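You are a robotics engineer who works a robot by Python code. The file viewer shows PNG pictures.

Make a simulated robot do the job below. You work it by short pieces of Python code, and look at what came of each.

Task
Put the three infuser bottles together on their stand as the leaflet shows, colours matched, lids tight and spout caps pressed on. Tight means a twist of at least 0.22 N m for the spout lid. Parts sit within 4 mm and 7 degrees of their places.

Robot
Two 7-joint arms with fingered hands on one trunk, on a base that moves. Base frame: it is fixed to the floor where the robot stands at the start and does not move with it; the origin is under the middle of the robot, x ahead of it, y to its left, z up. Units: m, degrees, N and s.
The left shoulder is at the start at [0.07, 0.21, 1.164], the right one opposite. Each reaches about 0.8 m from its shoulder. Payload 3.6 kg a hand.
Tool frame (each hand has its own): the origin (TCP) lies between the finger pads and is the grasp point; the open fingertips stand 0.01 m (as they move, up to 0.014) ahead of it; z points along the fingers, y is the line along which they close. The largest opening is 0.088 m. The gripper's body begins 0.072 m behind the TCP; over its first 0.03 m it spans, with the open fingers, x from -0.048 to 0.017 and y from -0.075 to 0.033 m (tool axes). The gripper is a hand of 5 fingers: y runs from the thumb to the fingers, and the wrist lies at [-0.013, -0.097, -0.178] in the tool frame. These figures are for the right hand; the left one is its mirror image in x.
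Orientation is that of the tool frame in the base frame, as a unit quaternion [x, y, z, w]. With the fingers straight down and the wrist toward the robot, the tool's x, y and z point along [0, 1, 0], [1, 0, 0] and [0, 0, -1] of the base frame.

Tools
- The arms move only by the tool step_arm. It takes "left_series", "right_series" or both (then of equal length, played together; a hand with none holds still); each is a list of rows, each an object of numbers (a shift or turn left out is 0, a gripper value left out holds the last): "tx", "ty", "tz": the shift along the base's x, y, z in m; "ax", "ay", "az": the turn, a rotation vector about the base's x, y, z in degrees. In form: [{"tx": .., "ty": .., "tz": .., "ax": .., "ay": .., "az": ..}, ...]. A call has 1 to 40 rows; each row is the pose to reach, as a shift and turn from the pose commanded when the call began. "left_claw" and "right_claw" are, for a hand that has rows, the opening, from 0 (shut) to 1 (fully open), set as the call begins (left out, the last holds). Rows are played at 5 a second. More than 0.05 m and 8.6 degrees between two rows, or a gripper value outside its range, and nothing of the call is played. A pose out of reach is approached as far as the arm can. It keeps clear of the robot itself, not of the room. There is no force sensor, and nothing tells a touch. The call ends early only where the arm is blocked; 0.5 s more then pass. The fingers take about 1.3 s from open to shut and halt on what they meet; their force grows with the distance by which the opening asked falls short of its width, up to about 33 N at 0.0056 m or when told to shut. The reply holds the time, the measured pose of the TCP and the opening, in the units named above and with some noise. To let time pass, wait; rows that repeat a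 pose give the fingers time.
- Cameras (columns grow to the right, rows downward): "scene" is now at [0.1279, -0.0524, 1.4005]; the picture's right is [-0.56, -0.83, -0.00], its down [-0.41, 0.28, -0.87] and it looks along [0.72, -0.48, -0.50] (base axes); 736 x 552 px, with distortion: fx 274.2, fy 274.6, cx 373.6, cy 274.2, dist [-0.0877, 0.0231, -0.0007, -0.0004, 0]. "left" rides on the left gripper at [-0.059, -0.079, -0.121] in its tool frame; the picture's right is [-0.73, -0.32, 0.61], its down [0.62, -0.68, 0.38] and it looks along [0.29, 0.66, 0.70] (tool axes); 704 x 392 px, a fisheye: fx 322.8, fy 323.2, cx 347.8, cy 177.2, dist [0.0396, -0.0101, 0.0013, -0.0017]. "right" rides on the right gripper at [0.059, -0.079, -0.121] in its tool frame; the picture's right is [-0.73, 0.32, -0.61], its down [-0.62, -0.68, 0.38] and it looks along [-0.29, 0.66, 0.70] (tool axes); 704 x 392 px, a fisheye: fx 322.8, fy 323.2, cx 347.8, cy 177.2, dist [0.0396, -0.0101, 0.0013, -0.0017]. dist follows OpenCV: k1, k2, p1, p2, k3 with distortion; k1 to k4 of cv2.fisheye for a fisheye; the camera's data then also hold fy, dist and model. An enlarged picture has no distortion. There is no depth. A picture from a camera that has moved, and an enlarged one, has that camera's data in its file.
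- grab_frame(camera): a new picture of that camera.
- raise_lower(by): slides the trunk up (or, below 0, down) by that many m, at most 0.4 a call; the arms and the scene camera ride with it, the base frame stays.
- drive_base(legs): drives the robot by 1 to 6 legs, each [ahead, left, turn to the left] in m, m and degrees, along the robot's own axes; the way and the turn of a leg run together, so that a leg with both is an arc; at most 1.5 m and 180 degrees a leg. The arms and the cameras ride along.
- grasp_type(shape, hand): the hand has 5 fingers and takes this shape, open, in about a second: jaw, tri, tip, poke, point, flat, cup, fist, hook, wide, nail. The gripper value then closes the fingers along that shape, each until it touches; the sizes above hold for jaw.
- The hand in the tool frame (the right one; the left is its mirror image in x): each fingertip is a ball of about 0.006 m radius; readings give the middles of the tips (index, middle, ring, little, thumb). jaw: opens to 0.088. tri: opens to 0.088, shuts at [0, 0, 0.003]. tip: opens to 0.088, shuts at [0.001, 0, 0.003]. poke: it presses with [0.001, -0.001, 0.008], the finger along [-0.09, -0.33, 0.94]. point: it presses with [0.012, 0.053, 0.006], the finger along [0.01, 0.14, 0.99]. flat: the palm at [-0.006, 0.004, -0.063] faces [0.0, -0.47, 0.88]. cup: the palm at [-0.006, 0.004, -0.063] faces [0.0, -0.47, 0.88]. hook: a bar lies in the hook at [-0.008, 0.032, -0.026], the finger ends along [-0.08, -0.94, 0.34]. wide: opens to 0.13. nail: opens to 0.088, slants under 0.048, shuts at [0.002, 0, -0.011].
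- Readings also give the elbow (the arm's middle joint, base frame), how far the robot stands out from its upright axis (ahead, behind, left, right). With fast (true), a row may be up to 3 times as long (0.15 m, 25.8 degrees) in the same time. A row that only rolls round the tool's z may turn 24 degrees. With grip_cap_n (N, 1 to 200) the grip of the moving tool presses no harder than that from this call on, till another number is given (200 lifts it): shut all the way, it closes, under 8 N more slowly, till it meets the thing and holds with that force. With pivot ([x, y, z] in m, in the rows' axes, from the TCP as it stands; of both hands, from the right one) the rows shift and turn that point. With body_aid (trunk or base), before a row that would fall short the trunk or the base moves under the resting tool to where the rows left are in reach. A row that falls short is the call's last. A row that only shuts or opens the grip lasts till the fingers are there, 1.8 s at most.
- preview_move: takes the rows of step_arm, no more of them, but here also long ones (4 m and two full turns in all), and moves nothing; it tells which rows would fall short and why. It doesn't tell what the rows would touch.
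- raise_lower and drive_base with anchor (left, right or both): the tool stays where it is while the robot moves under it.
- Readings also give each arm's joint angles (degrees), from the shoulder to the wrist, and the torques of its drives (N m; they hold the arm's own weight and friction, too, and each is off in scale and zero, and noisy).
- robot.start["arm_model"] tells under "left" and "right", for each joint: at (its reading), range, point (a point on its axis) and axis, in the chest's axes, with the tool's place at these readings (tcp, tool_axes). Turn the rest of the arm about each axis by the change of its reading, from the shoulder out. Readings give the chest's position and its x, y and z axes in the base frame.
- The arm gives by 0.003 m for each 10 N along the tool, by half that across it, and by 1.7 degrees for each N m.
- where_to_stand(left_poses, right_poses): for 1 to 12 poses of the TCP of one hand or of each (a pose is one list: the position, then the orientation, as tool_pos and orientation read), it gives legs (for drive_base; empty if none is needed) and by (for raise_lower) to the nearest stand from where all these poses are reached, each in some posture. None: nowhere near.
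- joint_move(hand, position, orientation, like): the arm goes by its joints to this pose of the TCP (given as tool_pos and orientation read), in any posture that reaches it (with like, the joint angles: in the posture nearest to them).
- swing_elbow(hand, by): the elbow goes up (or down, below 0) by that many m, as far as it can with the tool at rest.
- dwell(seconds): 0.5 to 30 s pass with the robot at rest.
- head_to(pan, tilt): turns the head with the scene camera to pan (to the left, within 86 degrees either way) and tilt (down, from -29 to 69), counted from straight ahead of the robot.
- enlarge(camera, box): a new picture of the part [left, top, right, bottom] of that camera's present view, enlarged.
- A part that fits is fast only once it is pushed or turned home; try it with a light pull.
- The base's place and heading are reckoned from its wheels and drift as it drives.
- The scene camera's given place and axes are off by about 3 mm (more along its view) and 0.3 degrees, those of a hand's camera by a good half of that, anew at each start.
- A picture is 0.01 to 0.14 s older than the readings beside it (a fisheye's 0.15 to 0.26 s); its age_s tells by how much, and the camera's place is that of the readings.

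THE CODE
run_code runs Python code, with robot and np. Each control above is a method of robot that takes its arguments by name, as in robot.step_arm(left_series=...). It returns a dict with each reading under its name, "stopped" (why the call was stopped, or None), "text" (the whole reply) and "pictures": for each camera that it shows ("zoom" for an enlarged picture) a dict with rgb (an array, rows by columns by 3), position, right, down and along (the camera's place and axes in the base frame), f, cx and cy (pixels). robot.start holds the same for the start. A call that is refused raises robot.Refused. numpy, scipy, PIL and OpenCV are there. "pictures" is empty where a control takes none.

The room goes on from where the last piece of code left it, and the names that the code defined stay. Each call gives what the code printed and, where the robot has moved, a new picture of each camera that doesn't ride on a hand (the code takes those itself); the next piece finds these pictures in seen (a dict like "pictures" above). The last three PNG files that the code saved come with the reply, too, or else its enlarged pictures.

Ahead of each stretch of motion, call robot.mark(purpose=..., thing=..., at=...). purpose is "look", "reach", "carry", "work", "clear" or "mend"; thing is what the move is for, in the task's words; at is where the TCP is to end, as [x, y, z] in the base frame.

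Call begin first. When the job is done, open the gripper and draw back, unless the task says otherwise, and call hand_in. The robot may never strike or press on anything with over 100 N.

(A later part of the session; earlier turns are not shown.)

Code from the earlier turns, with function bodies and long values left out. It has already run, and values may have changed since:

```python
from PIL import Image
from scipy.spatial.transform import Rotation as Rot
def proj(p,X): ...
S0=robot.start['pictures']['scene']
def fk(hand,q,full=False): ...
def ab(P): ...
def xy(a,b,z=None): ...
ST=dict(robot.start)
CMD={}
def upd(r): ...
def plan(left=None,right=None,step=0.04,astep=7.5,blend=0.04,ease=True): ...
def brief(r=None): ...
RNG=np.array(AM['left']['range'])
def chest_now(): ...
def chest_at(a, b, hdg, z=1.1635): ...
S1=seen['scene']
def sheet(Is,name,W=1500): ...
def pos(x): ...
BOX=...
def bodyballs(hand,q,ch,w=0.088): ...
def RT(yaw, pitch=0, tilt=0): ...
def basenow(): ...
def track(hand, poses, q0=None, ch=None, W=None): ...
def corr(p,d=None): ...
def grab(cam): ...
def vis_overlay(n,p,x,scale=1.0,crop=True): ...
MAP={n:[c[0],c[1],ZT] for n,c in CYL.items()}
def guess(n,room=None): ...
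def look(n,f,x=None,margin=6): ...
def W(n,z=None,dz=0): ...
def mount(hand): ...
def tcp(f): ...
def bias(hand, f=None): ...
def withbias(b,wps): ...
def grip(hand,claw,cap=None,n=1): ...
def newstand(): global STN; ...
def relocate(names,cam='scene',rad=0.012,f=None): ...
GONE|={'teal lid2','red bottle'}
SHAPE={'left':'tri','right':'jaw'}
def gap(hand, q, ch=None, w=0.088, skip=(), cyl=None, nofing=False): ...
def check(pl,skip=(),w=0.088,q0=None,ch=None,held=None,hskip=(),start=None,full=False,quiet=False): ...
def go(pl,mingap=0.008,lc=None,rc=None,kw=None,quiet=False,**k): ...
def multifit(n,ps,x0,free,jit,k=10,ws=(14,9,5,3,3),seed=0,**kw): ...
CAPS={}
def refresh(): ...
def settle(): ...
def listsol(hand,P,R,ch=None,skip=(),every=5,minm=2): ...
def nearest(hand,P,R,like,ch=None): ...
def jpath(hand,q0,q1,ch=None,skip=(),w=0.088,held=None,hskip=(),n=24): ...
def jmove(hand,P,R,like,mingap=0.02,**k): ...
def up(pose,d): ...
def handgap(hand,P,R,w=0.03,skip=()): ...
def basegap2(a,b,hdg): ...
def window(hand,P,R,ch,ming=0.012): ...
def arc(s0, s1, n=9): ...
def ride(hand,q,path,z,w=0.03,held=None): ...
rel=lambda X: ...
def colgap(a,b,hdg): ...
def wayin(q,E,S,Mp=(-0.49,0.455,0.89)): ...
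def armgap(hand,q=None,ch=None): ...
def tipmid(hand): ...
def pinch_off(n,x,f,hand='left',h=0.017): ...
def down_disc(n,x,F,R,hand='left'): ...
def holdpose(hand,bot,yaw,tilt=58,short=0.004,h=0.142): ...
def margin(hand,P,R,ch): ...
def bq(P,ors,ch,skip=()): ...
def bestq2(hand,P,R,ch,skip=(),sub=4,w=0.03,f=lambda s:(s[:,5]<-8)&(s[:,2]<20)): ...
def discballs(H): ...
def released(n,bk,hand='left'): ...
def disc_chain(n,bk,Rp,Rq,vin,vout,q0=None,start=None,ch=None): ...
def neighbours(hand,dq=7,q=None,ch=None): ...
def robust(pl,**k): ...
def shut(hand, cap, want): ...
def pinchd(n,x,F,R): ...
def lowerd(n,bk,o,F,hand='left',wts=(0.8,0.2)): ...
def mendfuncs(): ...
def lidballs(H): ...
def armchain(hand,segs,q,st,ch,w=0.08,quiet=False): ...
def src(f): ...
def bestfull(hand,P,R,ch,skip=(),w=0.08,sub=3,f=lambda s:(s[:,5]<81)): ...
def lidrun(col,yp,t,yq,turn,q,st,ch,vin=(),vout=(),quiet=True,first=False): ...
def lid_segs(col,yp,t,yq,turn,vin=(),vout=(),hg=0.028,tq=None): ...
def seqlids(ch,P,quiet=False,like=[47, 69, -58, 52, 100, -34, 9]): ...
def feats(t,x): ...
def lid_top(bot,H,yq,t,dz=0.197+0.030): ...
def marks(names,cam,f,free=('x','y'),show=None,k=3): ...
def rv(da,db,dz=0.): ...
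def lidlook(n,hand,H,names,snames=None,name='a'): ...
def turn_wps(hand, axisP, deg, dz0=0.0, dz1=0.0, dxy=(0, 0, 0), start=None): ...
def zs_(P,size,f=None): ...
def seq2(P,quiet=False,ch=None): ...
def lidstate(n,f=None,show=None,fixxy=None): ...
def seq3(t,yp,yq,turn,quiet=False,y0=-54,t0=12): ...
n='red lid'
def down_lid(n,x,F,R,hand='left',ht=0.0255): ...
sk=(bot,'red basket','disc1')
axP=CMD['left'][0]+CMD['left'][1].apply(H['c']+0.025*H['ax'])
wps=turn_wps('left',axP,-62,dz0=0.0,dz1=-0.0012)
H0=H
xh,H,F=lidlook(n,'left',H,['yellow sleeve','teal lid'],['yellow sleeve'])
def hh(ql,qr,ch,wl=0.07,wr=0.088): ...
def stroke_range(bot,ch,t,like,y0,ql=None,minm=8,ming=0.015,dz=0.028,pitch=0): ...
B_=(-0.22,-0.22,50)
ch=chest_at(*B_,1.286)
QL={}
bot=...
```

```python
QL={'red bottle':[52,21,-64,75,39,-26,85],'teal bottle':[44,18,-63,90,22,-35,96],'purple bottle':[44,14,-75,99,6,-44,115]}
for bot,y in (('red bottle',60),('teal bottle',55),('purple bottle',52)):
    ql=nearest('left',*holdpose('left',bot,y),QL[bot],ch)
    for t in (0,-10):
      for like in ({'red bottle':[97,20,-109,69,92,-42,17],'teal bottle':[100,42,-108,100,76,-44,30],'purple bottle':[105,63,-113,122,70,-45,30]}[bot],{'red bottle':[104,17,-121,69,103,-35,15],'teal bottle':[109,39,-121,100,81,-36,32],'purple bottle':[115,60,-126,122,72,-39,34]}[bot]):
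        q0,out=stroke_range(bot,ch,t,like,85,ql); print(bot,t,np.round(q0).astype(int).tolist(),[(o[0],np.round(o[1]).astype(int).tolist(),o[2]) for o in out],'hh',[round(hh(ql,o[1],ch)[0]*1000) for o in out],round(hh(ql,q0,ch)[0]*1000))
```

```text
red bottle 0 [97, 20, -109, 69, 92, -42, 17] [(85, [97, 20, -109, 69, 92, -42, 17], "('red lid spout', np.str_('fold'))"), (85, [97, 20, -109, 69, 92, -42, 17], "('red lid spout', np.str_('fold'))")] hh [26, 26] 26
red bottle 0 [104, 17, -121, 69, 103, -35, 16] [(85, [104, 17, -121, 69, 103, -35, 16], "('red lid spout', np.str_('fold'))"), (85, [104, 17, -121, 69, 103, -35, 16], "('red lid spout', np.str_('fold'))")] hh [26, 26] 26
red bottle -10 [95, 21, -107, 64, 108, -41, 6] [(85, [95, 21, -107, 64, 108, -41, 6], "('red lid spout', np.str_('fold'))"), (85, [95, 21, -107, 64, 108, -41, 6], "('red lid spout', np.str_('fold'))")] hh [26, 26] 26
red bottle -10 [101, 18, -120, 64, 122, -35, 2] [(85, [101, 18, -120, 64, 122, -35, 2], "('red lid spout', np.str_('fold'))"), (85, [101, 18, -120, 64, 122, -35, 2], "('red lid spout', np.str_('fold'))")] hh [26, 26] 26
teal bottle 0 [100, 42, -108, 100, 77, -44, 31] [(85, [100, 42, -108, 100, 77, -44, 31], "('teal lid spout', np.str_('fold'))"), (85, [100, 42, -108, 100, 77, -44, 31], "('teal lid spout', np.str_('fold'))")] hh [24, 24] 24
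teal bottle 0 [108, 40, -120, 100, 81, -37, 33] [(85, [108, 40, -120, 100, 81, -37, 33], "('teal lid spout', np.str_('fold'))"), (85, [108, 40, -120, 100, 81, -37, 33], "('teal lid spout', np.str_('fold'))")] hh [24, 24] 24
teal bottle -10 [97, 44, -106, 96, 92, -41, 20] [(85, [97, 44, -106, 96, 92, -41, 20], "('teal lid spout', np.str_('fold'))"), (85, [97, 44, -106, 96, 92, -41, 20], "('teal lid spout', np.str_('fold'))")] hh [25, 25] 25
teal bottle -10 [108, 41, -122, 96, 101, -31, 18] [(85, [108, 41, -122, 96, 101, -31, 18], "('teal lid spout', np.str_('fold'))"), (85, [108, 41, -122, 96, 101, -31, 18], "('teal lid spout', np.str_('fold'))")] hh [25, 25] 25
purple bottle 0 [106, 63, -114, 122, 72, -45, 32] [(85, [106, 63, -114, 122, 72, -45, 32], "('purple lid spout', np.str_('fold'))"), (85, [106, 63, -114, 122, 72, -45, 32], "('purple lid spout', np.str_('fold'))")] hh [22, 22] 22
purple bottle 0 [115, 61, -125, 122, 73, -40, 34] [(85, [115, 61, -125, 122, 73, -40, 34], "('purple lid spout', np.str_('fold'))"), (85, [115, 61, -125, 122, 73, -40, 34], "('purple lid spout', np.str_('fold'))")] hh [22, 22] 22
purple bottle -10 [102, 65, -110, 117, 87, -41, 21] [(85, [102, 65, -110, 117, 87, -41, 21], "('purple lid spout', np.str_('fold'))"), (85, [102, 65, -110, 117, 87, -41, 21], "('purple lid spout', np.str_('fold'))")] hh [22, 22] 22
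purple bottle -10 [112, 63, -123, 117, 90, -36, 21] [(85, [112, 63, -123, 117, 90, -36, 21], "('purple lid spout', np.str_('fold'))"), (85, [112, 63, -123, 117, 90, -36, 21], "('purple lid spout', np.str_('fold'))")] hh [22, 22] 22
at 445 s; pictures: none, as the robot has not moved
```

```python
def stroke_range(bot,ch,t,like,y0,ql=None,minm=8,ming=0.012,dz=0.028,pitch=0):
    P=W(bot,z=1.053+dz); q0=nearest('right',P,RT(y0,pitch,t),like,ch); c=bot.split()[0]; sk=('!'+c+' lid',bot,c+' basket','disc1','disc2','disc3'); out=[]
    for sg in(1,-1):
        q=q0.copy(); last=(y0,q0,'')
        for y in np.arange(y0+sg*5,y0+sg*200,sg*5):
            (q,e),=track('right',[(P,RT(y,pitch,t))],q,ch); m=np.minimum(q-RNG[:,0],RNG[:,1]-q); g=gap('right',q,ch,0.088,sk); h_=hh(ql,q,ch) if ql is not None else (9,)
            why='miss' if e>0.001 else 'j%d'%(m.argmin()+1) if m.min()<minm or q[3]<20 else str(g[1:]) if g[0]<ming else str(h_[1:]) if h_[0]<ming else ''
            if why: last=(last[0],last[1],why); break
            last=(y,q.copy(),'')
        out.append(last)
    return q0,out
for bot,y in (('red bottle',60),('teal bottle',55),('purple bottle',52)):
    ql=nearest('left',*holdpose('left',bot,y),QL[bot],ch)
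    for t in (0,-10):
      for like in ({'red bottle':[97,20,-109,69,92,-42,17],'teal bottle':[100,42,-108,100,76,-44,30],'purple bottle':[105,63,-113,122,70,-45,30]}[bot],{'red bottle':[104,17,-121,69,103,-35,15],'teal bottle':[109,39,-121,100,81,-36,32],'purple bottle':[115,60,-126,122,72,-39,34]}[bot]):
        q0,out=stroke_range(bot,ch,t,like,85,ql); print(bot,t,np.round(q0).astype(int).tolist(),[(int(o[0]),np.round(o[1]).astype(int).tolist(),o[2]) for o in out],'hh',[round(hh(ql,o[1],ch)[0]*1000) for o in out],hh(ql,q0,ch)[1:])
```

```text
red bottle 0 [97, 20, -109, 69, 92, -42, 17] [(120, [88, 15, -91, 48, 115, -59, -45], "('finger', 'finger')"), (20, [103, 3, -120, 63, 76, -71, 96], 'j6')] hh [12, 21] ('finger', 'finger')
red bottle 0 [104, 17, -121, 69, 103, -35, 16] [(120, [91, 15, -99, 48, 122, -56, -47], "('finger', 'finger')"), (0, [107, -10, -139, 49, 101, -73, 105], 'j6')] hh [12, 18] ('finger', 'finger')
red bottle -10 [95, 21, -107, 64, 108, -41, 6] [(120, [87, 4, -90, 23, 125, -72, -55], 'miss'), (-5, [107, -3, -130, 60, 87, -72, 123], 'j6')] hh [13, 20] ('finger', 'finger')
red bottle -10 [101, 18, -120, 64, 122, -35, 2] [(120, [89, 4, -99, 23, 135, -71, -56], 'miss'), (70, [110, 14, -135, 71, 114, -25, 32], 'j3')] hh [13, 32] ('finger', 'finger')
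teal bottle 0 [100, 42, -108, 100, 77, -44, 31] [(115, [93, 42, -100, 89, 108, -48, -25], "('finger', 'finger')"), (40, [100, 34, -108, 104, 57, -72, 89], 'j6')] hh [12, 34] ('finger', 'finger')
teal bottle 0 [108, 40, -120, 100, 81, -37, 33] [(115, [98, 41, -107, 89, 113, -44, -27], "('finger', 'finger')"), (30, [108, 28, -118, 102, 63, -71, 102], 'j6')] hh [12, 29] ('finger', 'finger')
teal bottle -10 [97, 44, -106, 96, 92, -41, 20] [(125, [88, 36, -92, 73, 122, -64, -43], "('finger', 'finger')"), (30, [100, 36, -109, 107, 55, -70, 104], 'j6')] hh [12, 28] ('finger', 'finger')
teal bottle -10 [108, 41, -122, 96, 101, -31, 18] [(125, [93, 35, -101, 73, 129, -60, -46], "('finger', 'finger')"), (10, [113, 24, -125, 103, 67, -71, 129], 'j6')] hh [12, 19] ('finger', 'finger')
purple bottle 0 [106, 63, -114, 122, 72, -45, 32] [(110, [104, 63, -112, 113, 102, -42, -16], "('finger', 'finger')"), (45, [103, 55, -111, 128, 52, -72, 87], 'j6')] hh [12, 36] ('finger', 'finger')
purple bottle 0 [115, 61, -125, 122, 73, -40, 34] [(110, [112, 61, -122, 113, 106, -38, -17], "('finger', 'finger')"), (40, [111, 51, -120, 128, 53, -71, 96], 'j6')] hh [12, 35] ('finger', 'finger')
purple bottle -10 [102, 65, -110, 117, 87, -41, 21] [(110, [97, 61, -105, 106, 115, -49, -23], "('finger', 'finger')"), (35, [100, 59, -109, 130, 49, -71, 99], 'j6')] hh [13, 32] ('finger', 'finger')
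purple bottle -10 [112, 63, -123, 117, 90, -36, 21] [(110, [104, 60, -114, 106, 119, -45, -26], "('finger', 'finger')"), (30, [109, 55, -119, 130, 50, -70, 109], 'j6')] hh [13, 29] ('finger', 'finger')
at 445 s; pictures: none, as the robot has not moved
```

```python
SHAPE['right']='jaw'
robot.mark(purpose='clear',thing='red spout lid',at=[float(v) for v in up(CMD['left'],0.065)[0]])
grip('left',1.0)
T=np.array(ST['left_fingertips']); assert T[0,1]-T[4,1]>0.092
go(plan(left=[up(CMD['left'],0.065)]),mingap=0.005,skip=('red lid',)); settle()
xs,I=lidstate('red lid',show='b')
s0=basenow(); res=[]
for a in np.arange(-0.32,-0.24,0.01):
    for b in np.arange(-0.28,-0.19,0.01):
        for h in (10,20,30,40):
            p=arc(s0,(a,b,h),8)+arc((a,b,h),B_,8); g=min(basegap2(*s) for s in p[2:]); L=np.hypot(a-s0[0],b-s0[1])+np.hypot(a-B_[0],b-B_[1]); res.append((min(g,0.04)-0.05*L,g,L,(round(a,3),round(b,3),h)))
res.sort(reverse=True); print(res[:4]); print('direct',min(basegap2(*s) for s in arc(s0,B_,12)))
M_=res[0][3]; path=arc(s0,M_,10)+arc(M_,B_,10); z_=chest_now()[0][2]
for hd in('left','right'): print(hd,ride(hd,np.array(ST[hd+'_joint angles']),path,z_,0.088))
print(min(colgap(*s) for s in path))
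```

```text
t 447.7 width 0.0861 tips [[-0.0067, 0.0503, 0.0019], [0.007, 0.0502, 0.0028], [0.0217, -0.0054, -0.047], [0.03, -0.0073, -0.0516], [0.0001, -0.0497, 0.0011]] torq [6.18, 10.17, 6.99, 0.09, 0.48, 0.36, 0.01] None
left rows 3 gap 11 mm red lid spout/fold row 0 | margin 12 j6 row 2 | miss 0.0000 | end q [52, 91, -47, 88, 117, -69, -42] elbow [ 0.26 -0.13  1.29]
t 448.8 stopped=None
 left p [ 0.9426 -0.4688  1.1445] err(mm) [-0.5  1.7 -0.2] aerr [0.  0.  0.2] w 0.0861 q [51, 92, -46, 89, 118, -68, -43] elb [ 0.75 -0.17  1.3 ]
 right p [ 0.1896 -0.9852  1.2814] err(mm) [ 0.   0.  -0.2] aerr [ 0.  -0.   0.1] w 0.0875 q [48, 115, -27, 119, 106, -67, 17] elb [-0.1  -0.73  1.39]
NOTE ["left joints allow a turn about the tool's z of: [10.0, -80.0]"]
[142, 142, 141, 62] 170 0.44
red lid free fit [0.2568 0.2236 1.0577] lean [ 0.61 -0.08] | on the bottle axis: z 1.0556, across -0.3 mm
[(np.float64(0.0319201216995879), np.float64(0.041809812805695276), np.float64(0.1615975660082421), (np.float64(-0.3), np.float64(-0.24), 10)), (np.float64(0.031662313992616736), np.float64(0.043650657094911116), np.float64(0.16675372014766532), (np.float64(-0.31), np.float64(-0.23), 10)), (np.float64(0.031616892139261416), np.float64(0.03993865117071785), np.float64(0.16643518062912857), (np.float64(-0.32), np.float64(-0.2), 20)), (np.float64(0.03159206898796568), np.float64(0.03898059695505121), np.float64(0.14777055934171057), (np.float64(-0.29), np.float64(-0.24), 10))]
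direct -0.012266875130188322
left (0.023135517981514815, 'red lid spout', 'finger', 4)
right (0.07541093542173379, 'signs2', 'finger', 18)
0.16759294339817843
at 449 s; pictures: scene, b.png
```

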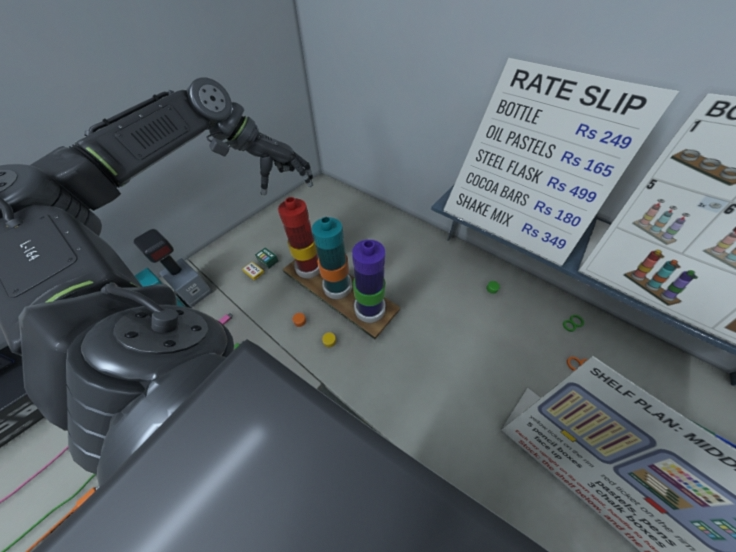

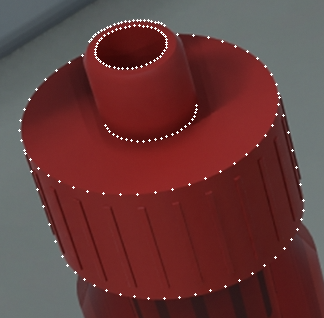

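```python
for hd in('left','right'): print(hd,ride(hd,np.array(ST[hd+'_joint angles']),arc(M_,B_,14)[4:],z_,0.088))
chB=chest_at(*B_,z_); p,R=fk('left',np.array(ST['left_joint angles'])); print(ab(chB[1]@p+chB[0]))
def drawbox(p,names):
    from PIL import ImageDraw
    I=Image.fromarray(p['rgb']).resize((1104,828)); D=ImageDraw.Draw(I)
    for n_ in names:
        a0,a1,b0,b1,z0,z1=BOX[n_]; b0=max(b0,-0.7)
        for (A_,B2) in (((a0,b0,z1),(a0,b1,z1)),((a1,b0,z1),(a1,b1,z1)),((a0,b1,z1),(a1,b1,z1)),((a0,b1,z0),(a0,b1,z1))):
            P=np.array([xy(*(np.array(A_)*(1-u)+np.array(B2)*u)) for u in np.linspace(0,1,30)]); ok=((P-p['position'])@p['along'])>0.15
            for u,v in proj(p,P)[ok]*1.5: D.ellipse([u-1,v-1,u+1,v+1],fill='yellow')
    return I
sheet([drawbox(p_,['display','scanner']) for p_ in (S0,S1)],'a',W=2300)
```

```text
left (0.0543235977938294, 'display', 'finger', 6)
right (0.07517016515775962, 'signs2', 'finger', 8)
[ 0.4283 -0.3091  1.1442]
at 449 s; pictures: none, as the robot has not moved
```

View /tmp/a.png

```text
The path /tmp/a.png does not exist. Please provide a valid path.
```

```python
import os; print(os.getcwd(),os.listdir('.')[:20])
drawbox(S0,['display','scanner']).save('c.png'); drawbox(S1,['display','scanner']).save('d.png')
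```

```text
/workdir/runs/start0 ['now.json', '.link', '.new', 'a.png', 'top.png', '.mark', 'c.png', 'top2.png', '.shown', 'printed.txt', 'left.png', 'pics', 'b.png', 'right.png']
at 449 s; pictures: c.png, d.png
```

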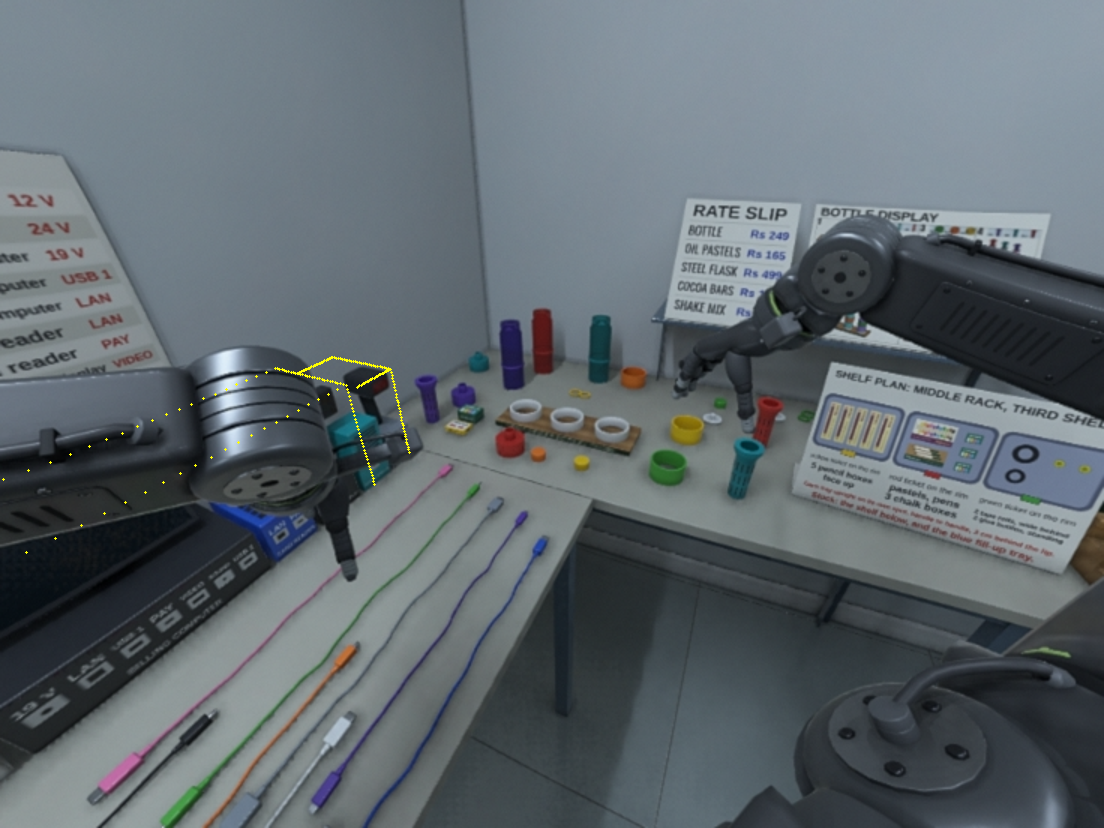

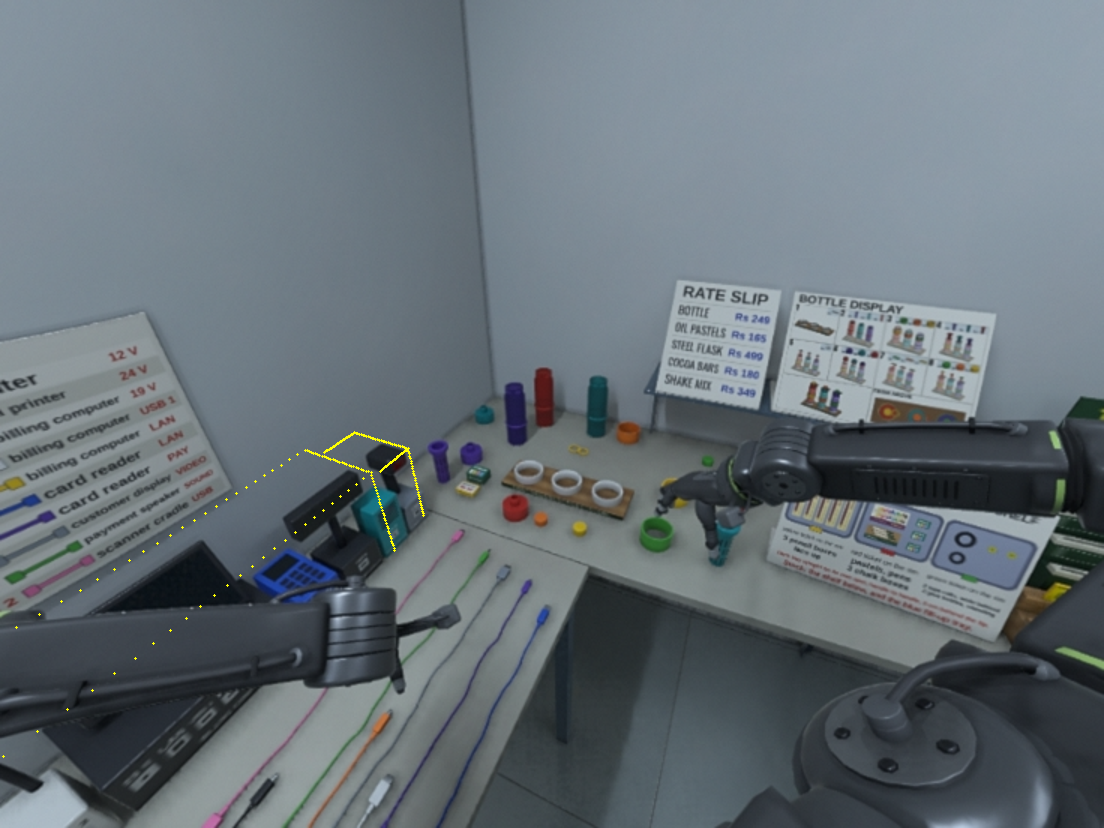

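```python
def legs_via(*ss):
    out=[]; s=basenow()
    for a,b,h in ss:
        th=h-s[2]; t_=np.radians(s[2]+th/2); da,db=a-s[0],b-s[1]; k=1/np.sinc(np.radians(th)/2/np.pi)
        out.append([float(k*(da*np.sin(t_)+db*np.cos(t_))),float(k*(da*np.cos(t_)-db*np.sin(t_))),float(th)]); s=(a,b,h)
    return out
L_=legs_via(M_,B_); print(L_)
robot.mark(purpose='reach',thing='red bottle, to hold it while its lid is tightened',at=[float(v) for v in holdpose('left','red bottle',60)[0]])
r=upd(robot.drive_base(legs=L_)); print(r['stopped'],basenow()); assert not r['stopped']
r=upd(robot.head_to(pan=-10,tilt=40))
settle(); newstand(); f=relocate(['ringP','ringT','ringR','green cap','orange cap','yellow cap','yellow loop','green loop'])
brief(); Image.fromarray(f['rgb']).resize((1472,1104)).save('a.png')
```

```text
[[-0.07421437915120709, -0.027537427002676904, 4.8], [0.05850132598091833, 0.06050325813538482, 40.0]]
None (np.float64(-0.2171), np.float64(-0.2178), np.float64(49.0))
{'ringP': [-0.1, 0.0], 'ringT': [-0.1, 0.1], 'ringR': [-0.0, -0.1], 'green cap': [0.0, -0.1], 'orange cap': [-0.1, -0.1], 'yellow cap': [0.1, 0.1], 'yellow loop': [0.2, -0.1], 'green loop': [0.0, 0.0]} (np.float64(-0.2165), np.float64(-0.2181), np.float64(49.64))
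t 455.0 stopped=None
 left p [0.8    0.0599 1.1424] err(mm) [0. 0. 0.] aerr [0. 0. 0.] w 0.0861 q [51, 92, -46, 89, 118, -68, -43] elb [0.45 0.14 1.3 ]
 right p [ 0.6144 -0.8332  1.2812] err(mm) [0. 0. 0.] aerr [0. 0. 0.] w 0.0875 q [48, 115, -27, 119, 106, -67, 17] elb [ 0.23 -0.85  1.39]
at 455 s; pictures: scene, a.png
```

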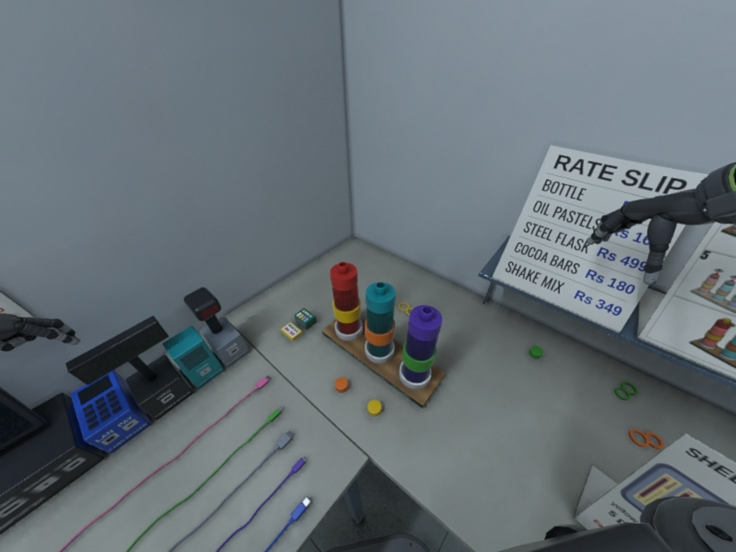

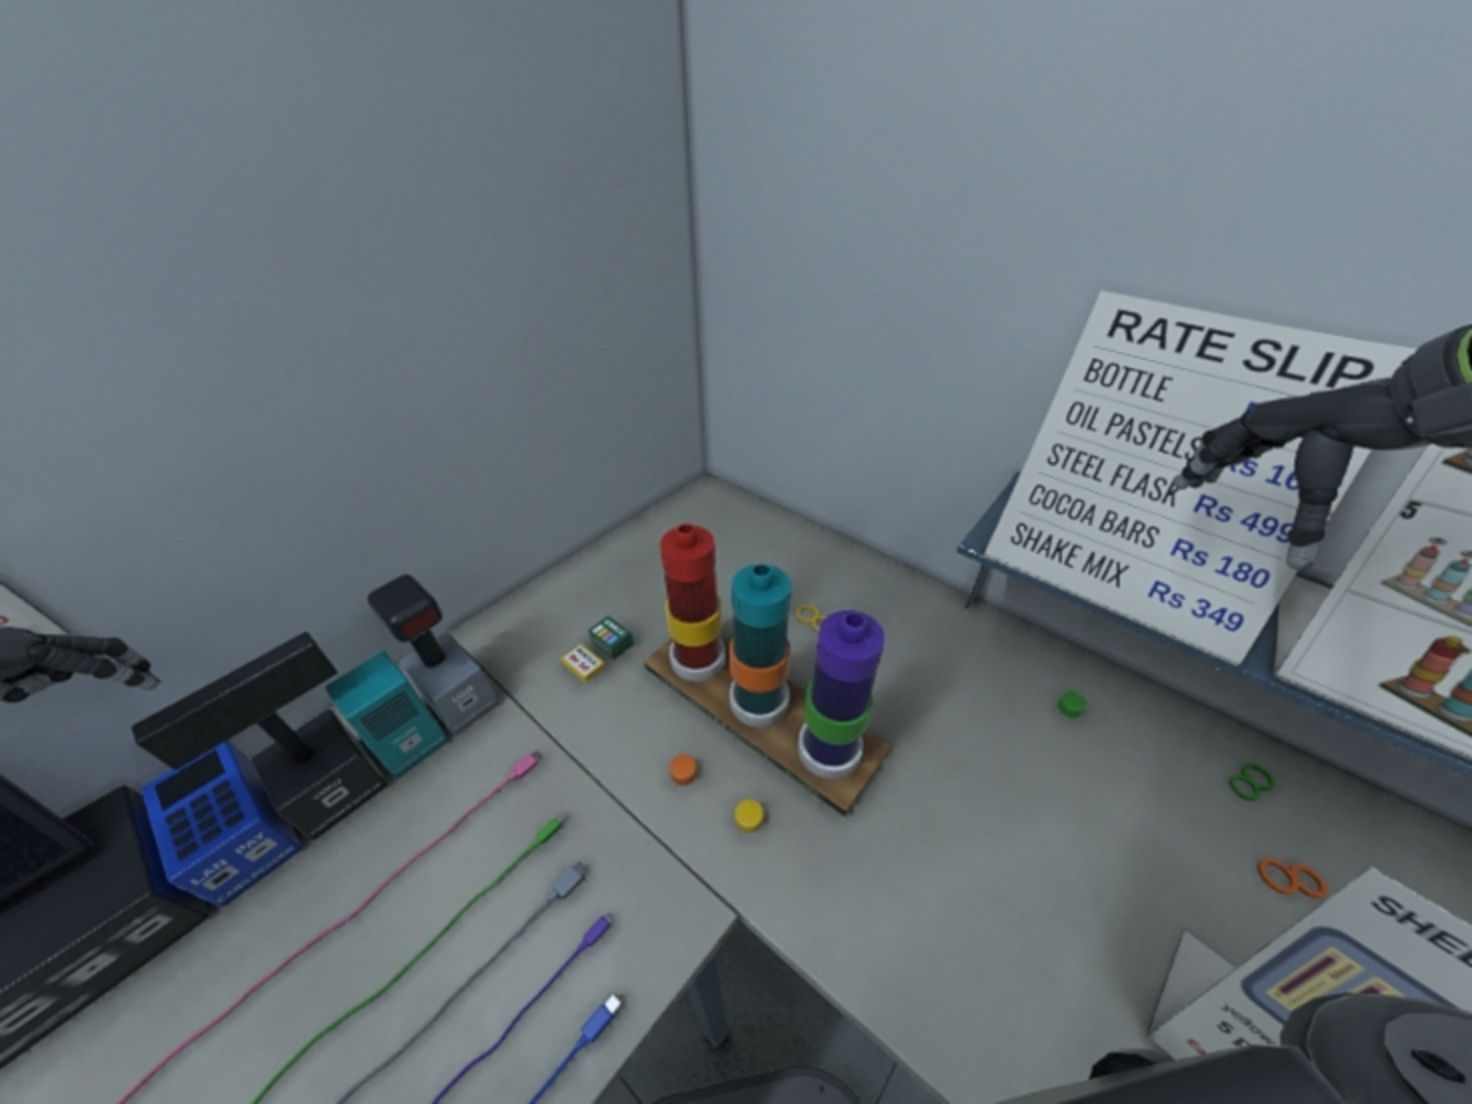

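```python
f=grab('scene'); L0_={c:lidstate(c+' lid',f) for c in ('red','teal','purple')}
marks(['yellow sleeve','orange sleeve','green sleeve'],'scene',f)
SHAPE['right']='tri'
bot='red bottle'; HP=holdpose('left',bot,60)
def backh(pose,d,dz=0.):
    zh=pose[1].apply([0,0,1.])*[1,1,0]; zh/=np.linalg.norm(zh); return pose[0]-d*zh+[0,0,dz],pose[1]
pre=backh(HP,0.085,0.02); RP=(W(bot,z=1.0555+0.028),RT(110,0,0))
print(ab(CMD['left'][0]),ab(CMD['right'][0]),ab(pre[0]),np.round(CMD['right'][1].as_matrix(),2))
mid=lambda A,B2,u:(A[0]*(1-u)+B2[0]*u,Rot.from_rotvec(u*(B2[1]*A[1].inv()).as_rotvec())*A[1])
m1=mid(CMD['left'],pre,0.5); m1=(xy(0.33,-0.08,1.14),m1[1])
m2=mid(CMD['right'],up(RP,0.05),0.6); m2=(xy(0.1,0.26,1.2),m2[1])
pl=plan(left=[m1,pre],right=[m2,up(RP,0.055)],blend=0.08); check(pl,full=True)
for hd,T_,like in (('left',pre,QL[bot]),('right',up(RP,0.055),[97,16,-108,55,112,-50,-25])):
    q=nearest(hd,*T_,like); print(np.round(q)); jpath(hd,ST[hd+'_joint angles'],q)
SHAPE['right']='jaw'
```

```text
[150, 150, 150, 143] 166 0.32
red lid free fit [0.2581 0.2239 1.0571] lean [ 0.55 -0.22] | on the bottle axis: z 1.0560, across -0.1 mm
[132, 132, 132, 60] 175 0.36
teal lid free fit [0.1436 0.2231 1.0583] lean [ 0.18 -0.03] | on the bottle axis: z 1.0559, across 1.2 mm
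[140, 140, 139, 39] 169 0.49
purple lid free fit [0.0285 0.224  1.0577] lean [ 0.29 -0.25] | on the bottle axis: z 1.0559, across -0.6 mm
[61, 61, 61] 62 0.21
   scene yellow sleeve off map a,b,z [0.9 1.  0. ] in 61/62 {'x': 0.05, 'y': 0.04}
[60, 60, 60] 61 0.33
   scene orange sleeve off map a,b,z [ 1.2 -0.3  0. ] in 60/61 {'x': 0.05, 'y': 0.04}
[53, 53, 53] 54 0.41
   scene green sleeve off map a,b,z [-0.2  0.8  0. ] in 53/54 {'x': 0.05, 'y': 0.05}
[ 0.4337 -0.3017  1.1424] [-0.2068  0.3478  1.2812] [0.3036 0.1476 1.0295] [[ 0.13  0.99 -0.  ]
 [ 0.99 -0.13  0.  ]
 [ 0.   -0.   -1.  ]]
left rows 14 gap 52 mm scanner/fold row 10 | margin 14 j6 row 0 | miss 0.0001 | end q [45, 34, -54, 87, 50, -29, 73] elbow [ 0.23 -0.32  1.11]
    [51, 91, -46, 92, 118, -66, -37] 53 display/thumb
    [51, 90, -46, 96, 116, -63, -27] 53 display/finger
    [51, 87, -46, 100, 114, -59, -17] 53 display/finger
    [51, 85, -47, 104, 111, -56, -7] 56 display/finger
    [52, 81, -47, 107, 107, -53, 4] 64 display/finger
    [52, 77, -49, 109, 101, -49, 15] 72 display/fold
    [53, 73, -50, 109, 94, -46, 25] 73 display/fold
    [52, 67, -53, 109, 87, -42, 35] 77 scanner/fold
    [52, 61, -54, 106, 80, -39, 44] 66 scanner/fold
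    [50, 55, -55, 103, 72, -36, 53] 58 scanner/fold
    [49, 49, -56, 99, 65, -34, 60] 52 scanner/fold
    [47, 42, -55, 94, 57, -32, 67] 62 scanner/palm
    [46, 36, -54, 89, 52, -30, 71] 64 red bottle/finger
    [45, 34, -54, 87, 50, -29, 73] 58 red bottle/finger
right rows 14 gap 24 mm teal lid spout/thumb row 13 | margin 0 j2 row 11 | miss 0.0686 | end q [-66, 147, 58, 87, 124, -28, -22] elbow [-0.2   0.26  1.38]
    [45, 112, -23, 120, 104, -67, 19] 98 signs2/finger
    [35, 104, -11, 120, 100, -70, 22] 107 signs2/fold
    [11, 104, 9, 120, 99, -66, 23] 114 signs1/finger
    [-3, 112, 17, 119, 103, -56, 22] 122 signs1/finger
    [-14, 119, 23, 118, 106, -48, 20] 135 signs1/fold
    [-23, 125, 28, 115, 109, -43, 18] 121 purple lid spout/finger
    [-31, 130, 33, 111, 112, -39, 15] 106 purple lid spout/thumb
    [-38, 135, 38, 106, 115, -36, 11] 88 purple lid spout/thumb
    [-46, 140, 43, 100, 118, -35, 5] 76 teal lid spout/finger
    [-53, 145, 49, 93, 122, -36, -3] 72 teal lid spout/finger
    [-65, 147, 62, 84, 117, -43, -7] 48 teal lid spout/thumb
    [-66, 147, 60, 85, 120, -35, -14] 34 teal lid spout/thumb
    [-66, 147, 59, 87, 123, -30, -19] 26 teal lid spout/thumb
    [-66, 147, 58, 87, 124, -28, -22] 24 teal lid spout/thumb
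[ 53.  38. -66.  87.  48. -23.  84.]
joint path gap -45 scanner/finger at 0.57; tool a 0.30..0.45 b -0.30..0.15 z 1.01..1.14
[  98.   19. -100.   58.  116.  -54.  -28.]
joint path gap 16 red lid spout/finger at 0.91; tool a -0.21..0.26 b 0.23..0.38 z 1.13..1.28
at 455 s; pictures: 1363_zoom.png, 1364_zoom.png, 1365_zoom.png
```

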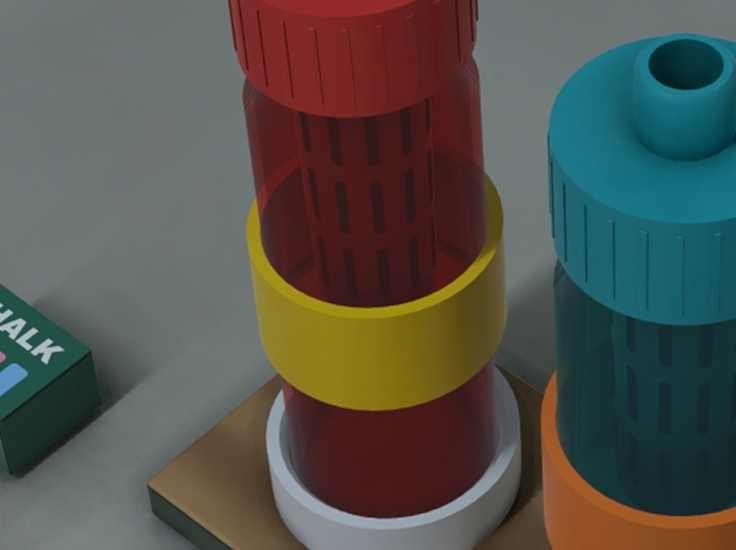

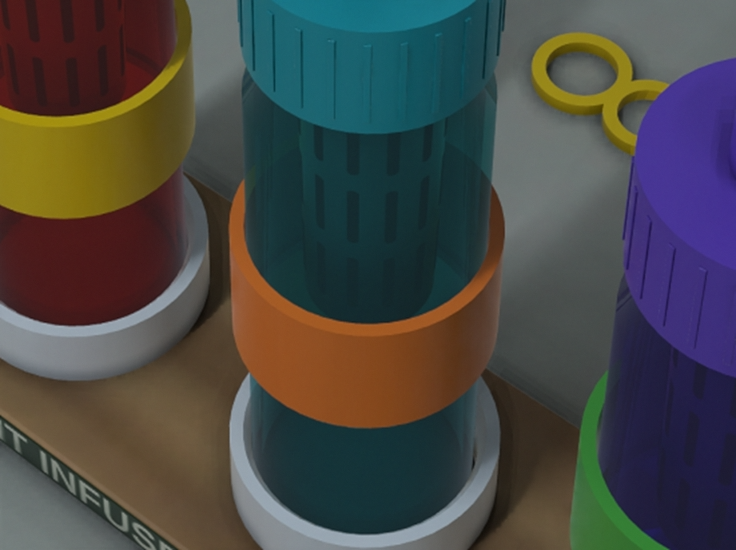

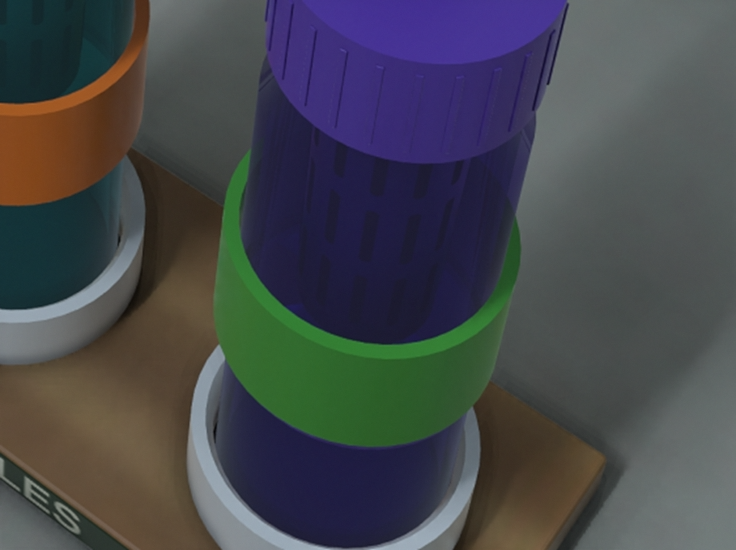

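```python
MAP['red bottle'][:2]=[0.2593,0.2254]; MAP['teal bottle'][:2]=[0.1449,0.2251]; MAP['purple bottle'][:2]=[0.0294,0.2256]
for c,s_ in (('red','yellow'),('teal','orange'),('purple','green')):
    MAP[c+' lid'][:2]=MAP[c+' bottle'][:2]; MAP[s_+' sleeve'][:2]=MAP[c+' bottle'][:2]
refresh()
HP=holdpose('left',bot,60); pre=backh(HP,0.08,0.02); m1=(xy(0.325,-0.08,1.14),mid(CMD['left'],pre,0.5)[1])
robot.mark(purpose='reach',thing='red bottle, to hold it while its lid is tightened',at=[float(v) for v in HP[0]])
pl=plan(left=[m1,pre],blend=0.08); robust(pl); go(pl,mingap=0.02)
RP=(W(bot,z=1.056+0.028),RT(110,0,0))
robot.mark(purpose='reach',thing='red spout lid',at=[float(v) for v in RP[0]])
r=upd(robot.grasp_type(shape='tri',hand='right')); SHAPE['right']='tri'; print(ST['right_fingertips'])
T_=(RP[0]+[0,0,0.075],RT(85,0,0)); q=nearest('right',*T_,[101,18,-116,69,98,-38,16]); print(np.round(q)); 
jmove('right',*T_,q); settle()
FL=grab('left'); FR=grab('right'); sheet([Image.fromarray(FL['rgb']),Image.fromarray(FR['rgb'])],'a')
```

```text
left gap 52 margin 14 miss 0.000 end [45, 33, -54, 86, 49, -30, 73]
   left gap 52 margin 13 miss 0.000 end [49, 35, -60, 86, 48, -26, 79]
   left gap 52 margin 14 miss 0.000 end [41, 30, -47, 86, 50, -33, 68]
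left rows 14 gap 52 mm display/finger row 0 | margin 14 j6 row 0 | miss 0.0001 | end q [45, 33, -54, 86, 49, -30, 73] elbow [ 0.22 -0.32  1.11]
t 459.0 stopped=None
 left p [ 0.9369 -0.393   1.0328] err(mm) [1.6 0.6 3.3] aerr [-0.   0.1 -0. ] w 0.0861 q [46, 34, -54, 87, 50, -30, 73] elb [ 0.62 -0.04  1.11]
 right p [ 0.613  -0.8342  1.2809] err(mm) [-1.4 -1.  -0.3] aerr [ 0.1  0.1 -0. ] w 0.0875 q [48, 115, -26, 119, 107, -67, 17] elb [ 0.23 -0.85  1.38]
NOTE ["left joints allow a turn about the tool's z of: [10.0, -110.0]"]
[[0.0074, 0.0491, 0.0017], [-0.0075, 0.0501, 0.0031], [-0.0207, -0.0063, -0.041], [-0.0307, -0.007, -0.0466], [0.0004, -0.0496, 0.0012]]
[ 109.   19. -114.   70.  105.  -45.   14.]
joint path gap 27 teal lid spout/thumb at 0.83; tool a -0.21..0.26 b 0.23..0.37 z 1.15..1.28
t 463.5 stopped=None
 left p [ 0.9373 -0.3907  1.0307] err(mm) [2.  2.9 1.2] aerr [-0.   0.1 -0. ] w 0.0861 q [45, 34, -53, 88, 50, -30, 73] elb [ 0.62 -0.04  1.11]
 right p [ 0.9384 -0.4783  1.1587] err(mm) [-1.1 -0.8 -0.3] aerr [ 0.1 -0.1 -0.2] w 0.0865 q [108, 20, -112, 72, 102, -45, 16] elb [ 0.61 -0.7   1.37]
at 464 s; pictures: scene, a.png
```

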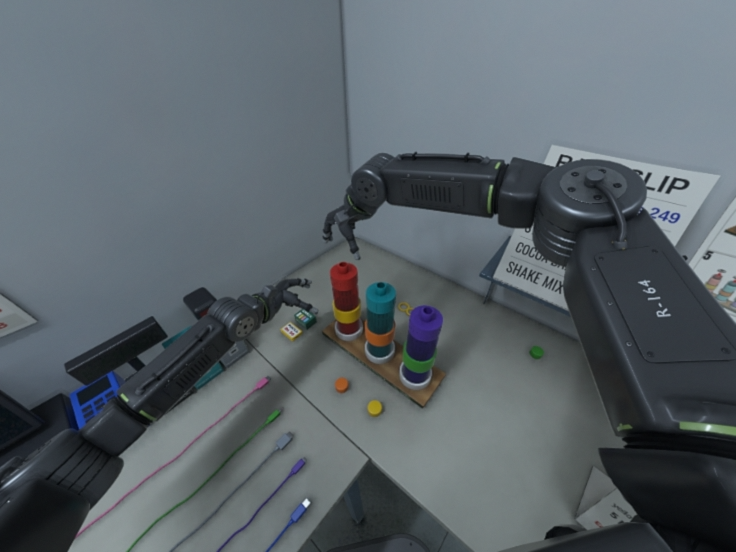

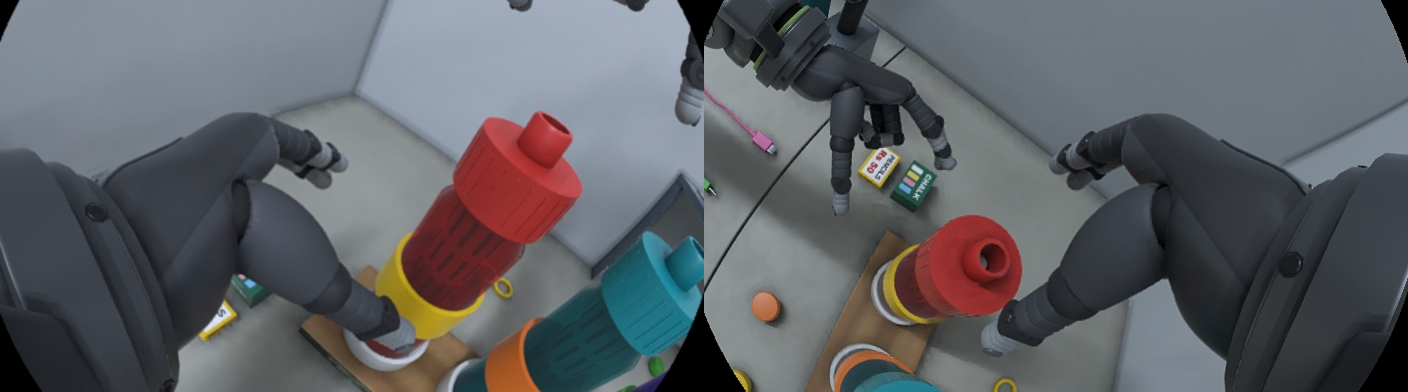

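```python
def lidin(n,hand,x0=None,free=('x','y','z'),k=3):
    f=grab(hand); g={**(x0 or guess(n)),'tx':0,'ty':0}; p_=look(n,f,g,margin=10)
    xs=multifit(n,[p_],g,free,dict(x=0.0015,y=0.0015,z=0.0015),k=k,ws=(12,8,5,3),prior={'z':0.005,'tx':0.05,'ty':0.05}); p,R=tcp(f); c=R.inv().apply(pos(xs)+[0,0,0.025]-p)
    print(' ',hand,n,'room',ab(pos(xs)),'grip point in tool',np.round(c*1000,1),'sd',{k_:round(float(v),2) for k_,v in xs['_sd'].items()},'lean',np.round(np.degrees([xs['tx'],xs['ty']]),2)); I=vis_overlay(n,p_,xs); I.thumbnail((480,480)); return xs,f,I,c
xl,FL,I1,_=lidin('red lid','left'); mL=marks(['yellow sleeve'],'left',FL,free=('x','y','z'))
xr,FR,I2,_=lidin('red lid','right',k=5); mR=marks(['yellow sleeve','orange cap','ringR'],'right',FR,free=('x','y','z'))
print(bias('left',FL)[0],bias('right',FR)[0]); sheet([I1,I2],'a'); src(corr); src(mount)
```

```text
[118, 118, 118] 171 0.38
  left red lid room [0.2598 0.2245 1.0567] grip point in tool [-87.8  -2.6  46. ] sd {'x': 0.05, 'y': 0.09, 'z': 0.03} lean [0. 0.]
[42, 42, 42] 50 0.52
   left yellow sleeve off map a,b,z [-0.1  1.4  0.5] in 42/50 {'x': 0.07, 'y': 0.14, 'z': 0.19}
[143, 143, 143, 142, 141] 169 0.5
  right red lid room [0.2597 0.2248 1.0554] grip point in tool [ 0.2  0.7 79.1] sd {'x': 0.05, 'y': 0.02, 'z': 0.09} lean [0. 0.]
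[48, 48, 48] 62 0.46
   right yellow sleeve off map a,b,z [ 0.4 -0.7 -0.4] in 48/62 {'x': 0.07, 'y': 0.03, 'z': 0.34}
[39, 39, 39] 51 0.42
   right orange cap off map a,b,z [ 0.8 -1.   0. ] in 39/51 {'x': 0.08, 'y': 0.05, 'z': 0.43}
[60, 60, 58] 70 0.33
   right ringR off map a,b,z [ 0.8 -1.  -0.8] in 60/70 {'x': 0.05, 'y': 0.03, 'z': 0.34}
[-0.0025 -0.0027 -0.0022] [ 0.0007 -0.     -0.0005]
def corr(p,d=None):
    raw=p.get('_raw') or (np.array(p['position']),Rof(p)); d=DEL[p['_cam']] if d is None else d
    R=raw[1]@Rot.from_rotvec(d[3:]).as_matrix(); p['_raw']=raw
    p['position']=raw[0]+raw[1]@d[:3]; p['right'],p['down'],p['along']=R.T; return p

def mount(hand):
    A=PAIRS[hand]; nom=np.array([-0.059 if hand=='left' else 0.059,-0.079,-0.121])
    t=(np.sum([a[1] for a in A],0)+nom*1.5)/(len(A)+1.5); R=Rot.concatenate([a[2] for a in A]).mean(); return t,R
at 464 s; pictures: a.png
```

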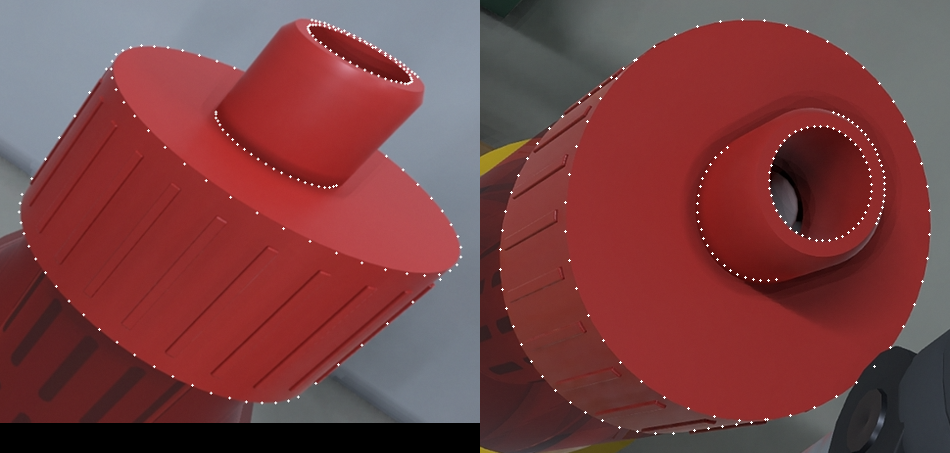

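```python
def hh_path(pl,wl=0.088,wr=0.088):
    ch=chest_now(); Q={hd:([t_[0] for t_ in track(hd,pl[hd])] if hd in pl else None) for hd in('left','right')}; k=len(next(iter(pl.values())))
    G=[hh(Q['left'][i] if Q['left'] else np.array(ST['left_joint angles']),Q['right'][i] if Q['right'] else np.array(ST['right_joint angles']),ch,wl,wr) for i in range(k)]
    g=min(G,key=lambda g:g[0]); print('hand to hand %.0f'%(g[0]*1000),g[1:]); return g[0]
def skb(c): return ('!'+c+' lid',c+' bottle',c+' basket','disc1','disc2','disc3')
c_='red'; n=c_+' lid'; Y0=112
HP=holdpose('left',bot,60); HP=(HP[0]+pos(xl)*[1,1,0]-W(bot)*[1,1,0],HP[1]); bl=bias('left',FL); bl=(bl[0]*0.6,bl[1]); br=bias('right',FR)
RP=(pos(xr)+[0,0,0.0285],RT(Y0,0,0))
pl=plan(left=withbias(bl,[backh(HP,0.04,0.004),HP]),right=withbias(br,[up(RP,0.04),RP]),blend=0.015,step=0.025); hh_path(pl)
go(pl,mingap=0.008,skip=skb(c_)); settle()
xl,FL,I1,cl=lidin(n,'left',xl); xr,FR,I2,cr=lidin(n,'right',xr); sheet([Image.fromarray(FL['rgb']),Image.fromarray(FR['rgb']),I1,I2],'a')
def holdoff(x,f,h=1.0095):
    p,R=tcp(f); zh=R.apply([0,0,1.])*[1,1,0]; zh/=np.linalg.norm(zh); d=(pos(x)-p-R.apply([0,0,0.003]))*[1,1,0]; print('bottle axis from the tips: ahead %.1f, toward fingers %.1f, TCP z %.4f'%(d@zh*1000,d@R.apply([0,1,0.])*1000,p[2])); return d
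holdoff(xl,FL)
```

```text
hand to hand 17 ('finger', 'finger')
left rows 7 gap 3 mm red bottle/fold row 6 | margin 42 j2 row 6 | miss 0.0001 | end q [45, 19, -53, 78, 37, -30, 78] elbow [ 0.2  -0.25  1.09]
right rows 7 gap 25 mm disc1 knob/fold row 6 | margin 28 j6 row 4 | miss 0.0001 | end q [92, 18, -99, 57, 115, -51, -32] elbow [-0.11  0.23  1.29]
Traceback (most recent call last):
  File "code255", line 10, in <module>
    go(pl,mingap=0.008,skip=skb(c_)); settle()
    ~~^^^^^^^^^^^^^^^^^^^^^^^^^^^^^^
  File "code47", line 61, in go
    assert c['gap']>=mingap,'too close: not played'
           ^^^^^^^^^^^^^^^^
AssertionError: too close: not played
at 464 s; pictures: none, as the robot has not moved
```

```python
def holdoff(x,f,h=1.0095):
    p,R=tcp(f); zh=R.apply([0,0,1.])*[1,1,0]; zh/=np.linalg.norm(zh); d=(pos(x)-p-R.apply([0,0,0.003]))*[1,1,0]; print('bottle axis from the tips: ahead %.1f, toward fingers %.1f, TCP z %.4f'%(d@zh*1000,d@R.apply([0,1,0.])*1000,p[2])); return d
HP=backh(HP,0.001)
pl=plan(left=withbias(bl,[backh(HP,0.04,0.004),HP]),right=withbias(br,[up(RP,0.04),RP]),blend=0.015,step=0.025); hh_path(pl)
go(pl,mingap=0.0035,skip=skb(c_)); settle()
xl,FL,I1,cl=lidin(n,'left',xl); xr,FR,I2,cr=lidin(n,'right',xr); sheet([Image.fromarray(FL['rgb']),Image.fromarray(FR['rgb']),I1,I2],'a')
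holdoff(xl,FL)
```

```text
hand to hand 17 ('finger', 'finger')
left rows 7 gap 4 mm red bottle/fold row 6 | margin 42 j2 row 6 | miss 0.0001 | end q [45, 19, -53, 78, 37, -30, 78] elbow [ 0.2  -0.25  1.09]
right rows 7 gap 25 mm disc1 knob/fold row 6 | margin 28 j6 row 4 | miss 0.0001 | end q [92, 18, -99, 57, 115, -51, -32] elbow [-0.11  0.23  1.29]
t 466.7 stopped=None
 left p [ 0.9381 -0.4719  1.0106] err(mm) [0.5 1.2 2.4] aerr [-0.2 -0.1  0.2] w 0.0861 q [44, 19, -52, 78, 36, -30, 78] elb [ 0.62 -0.11  1.09]
 right p [ 0.9392 -0.4794  1.0847] err(mm) [-1.  -2.6  1.3] aerr [-0.   0.1 -0.2] w 0.0865 q [92, 19, -99, 59, 113, -51, -30] elb [ 0.63 -0.69  1.29]
NOTE ["left joints allow a turn about the tool's z of: [80.0, -100.0]", "right joints allow a turn about the tool's z of: [120.0, -20.0]"]
[113, 113, 113] 161 0.54
  left red lid room [0.2597 0.2247 1.056 ] grip point in tool [-62.5   1.5 -33.9] sd {'x': 0.05, 'y': 0.04, 'z': 0.02} lean [0. 0.]
[82, 82, 82] 118 0.44
  right red lid room [0.2596 0.2262 1.0562] grip point in tool [0.  2.2 4.1] sd {'x': 0.05, 'y': 0.03, 'z': 0.07} lean [0. 0.]
bottle axis from the tips: ahead 1.5, toward fingers 1.3, TCP z 1.0100
at 467 s; pictures: scene, a.png
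```

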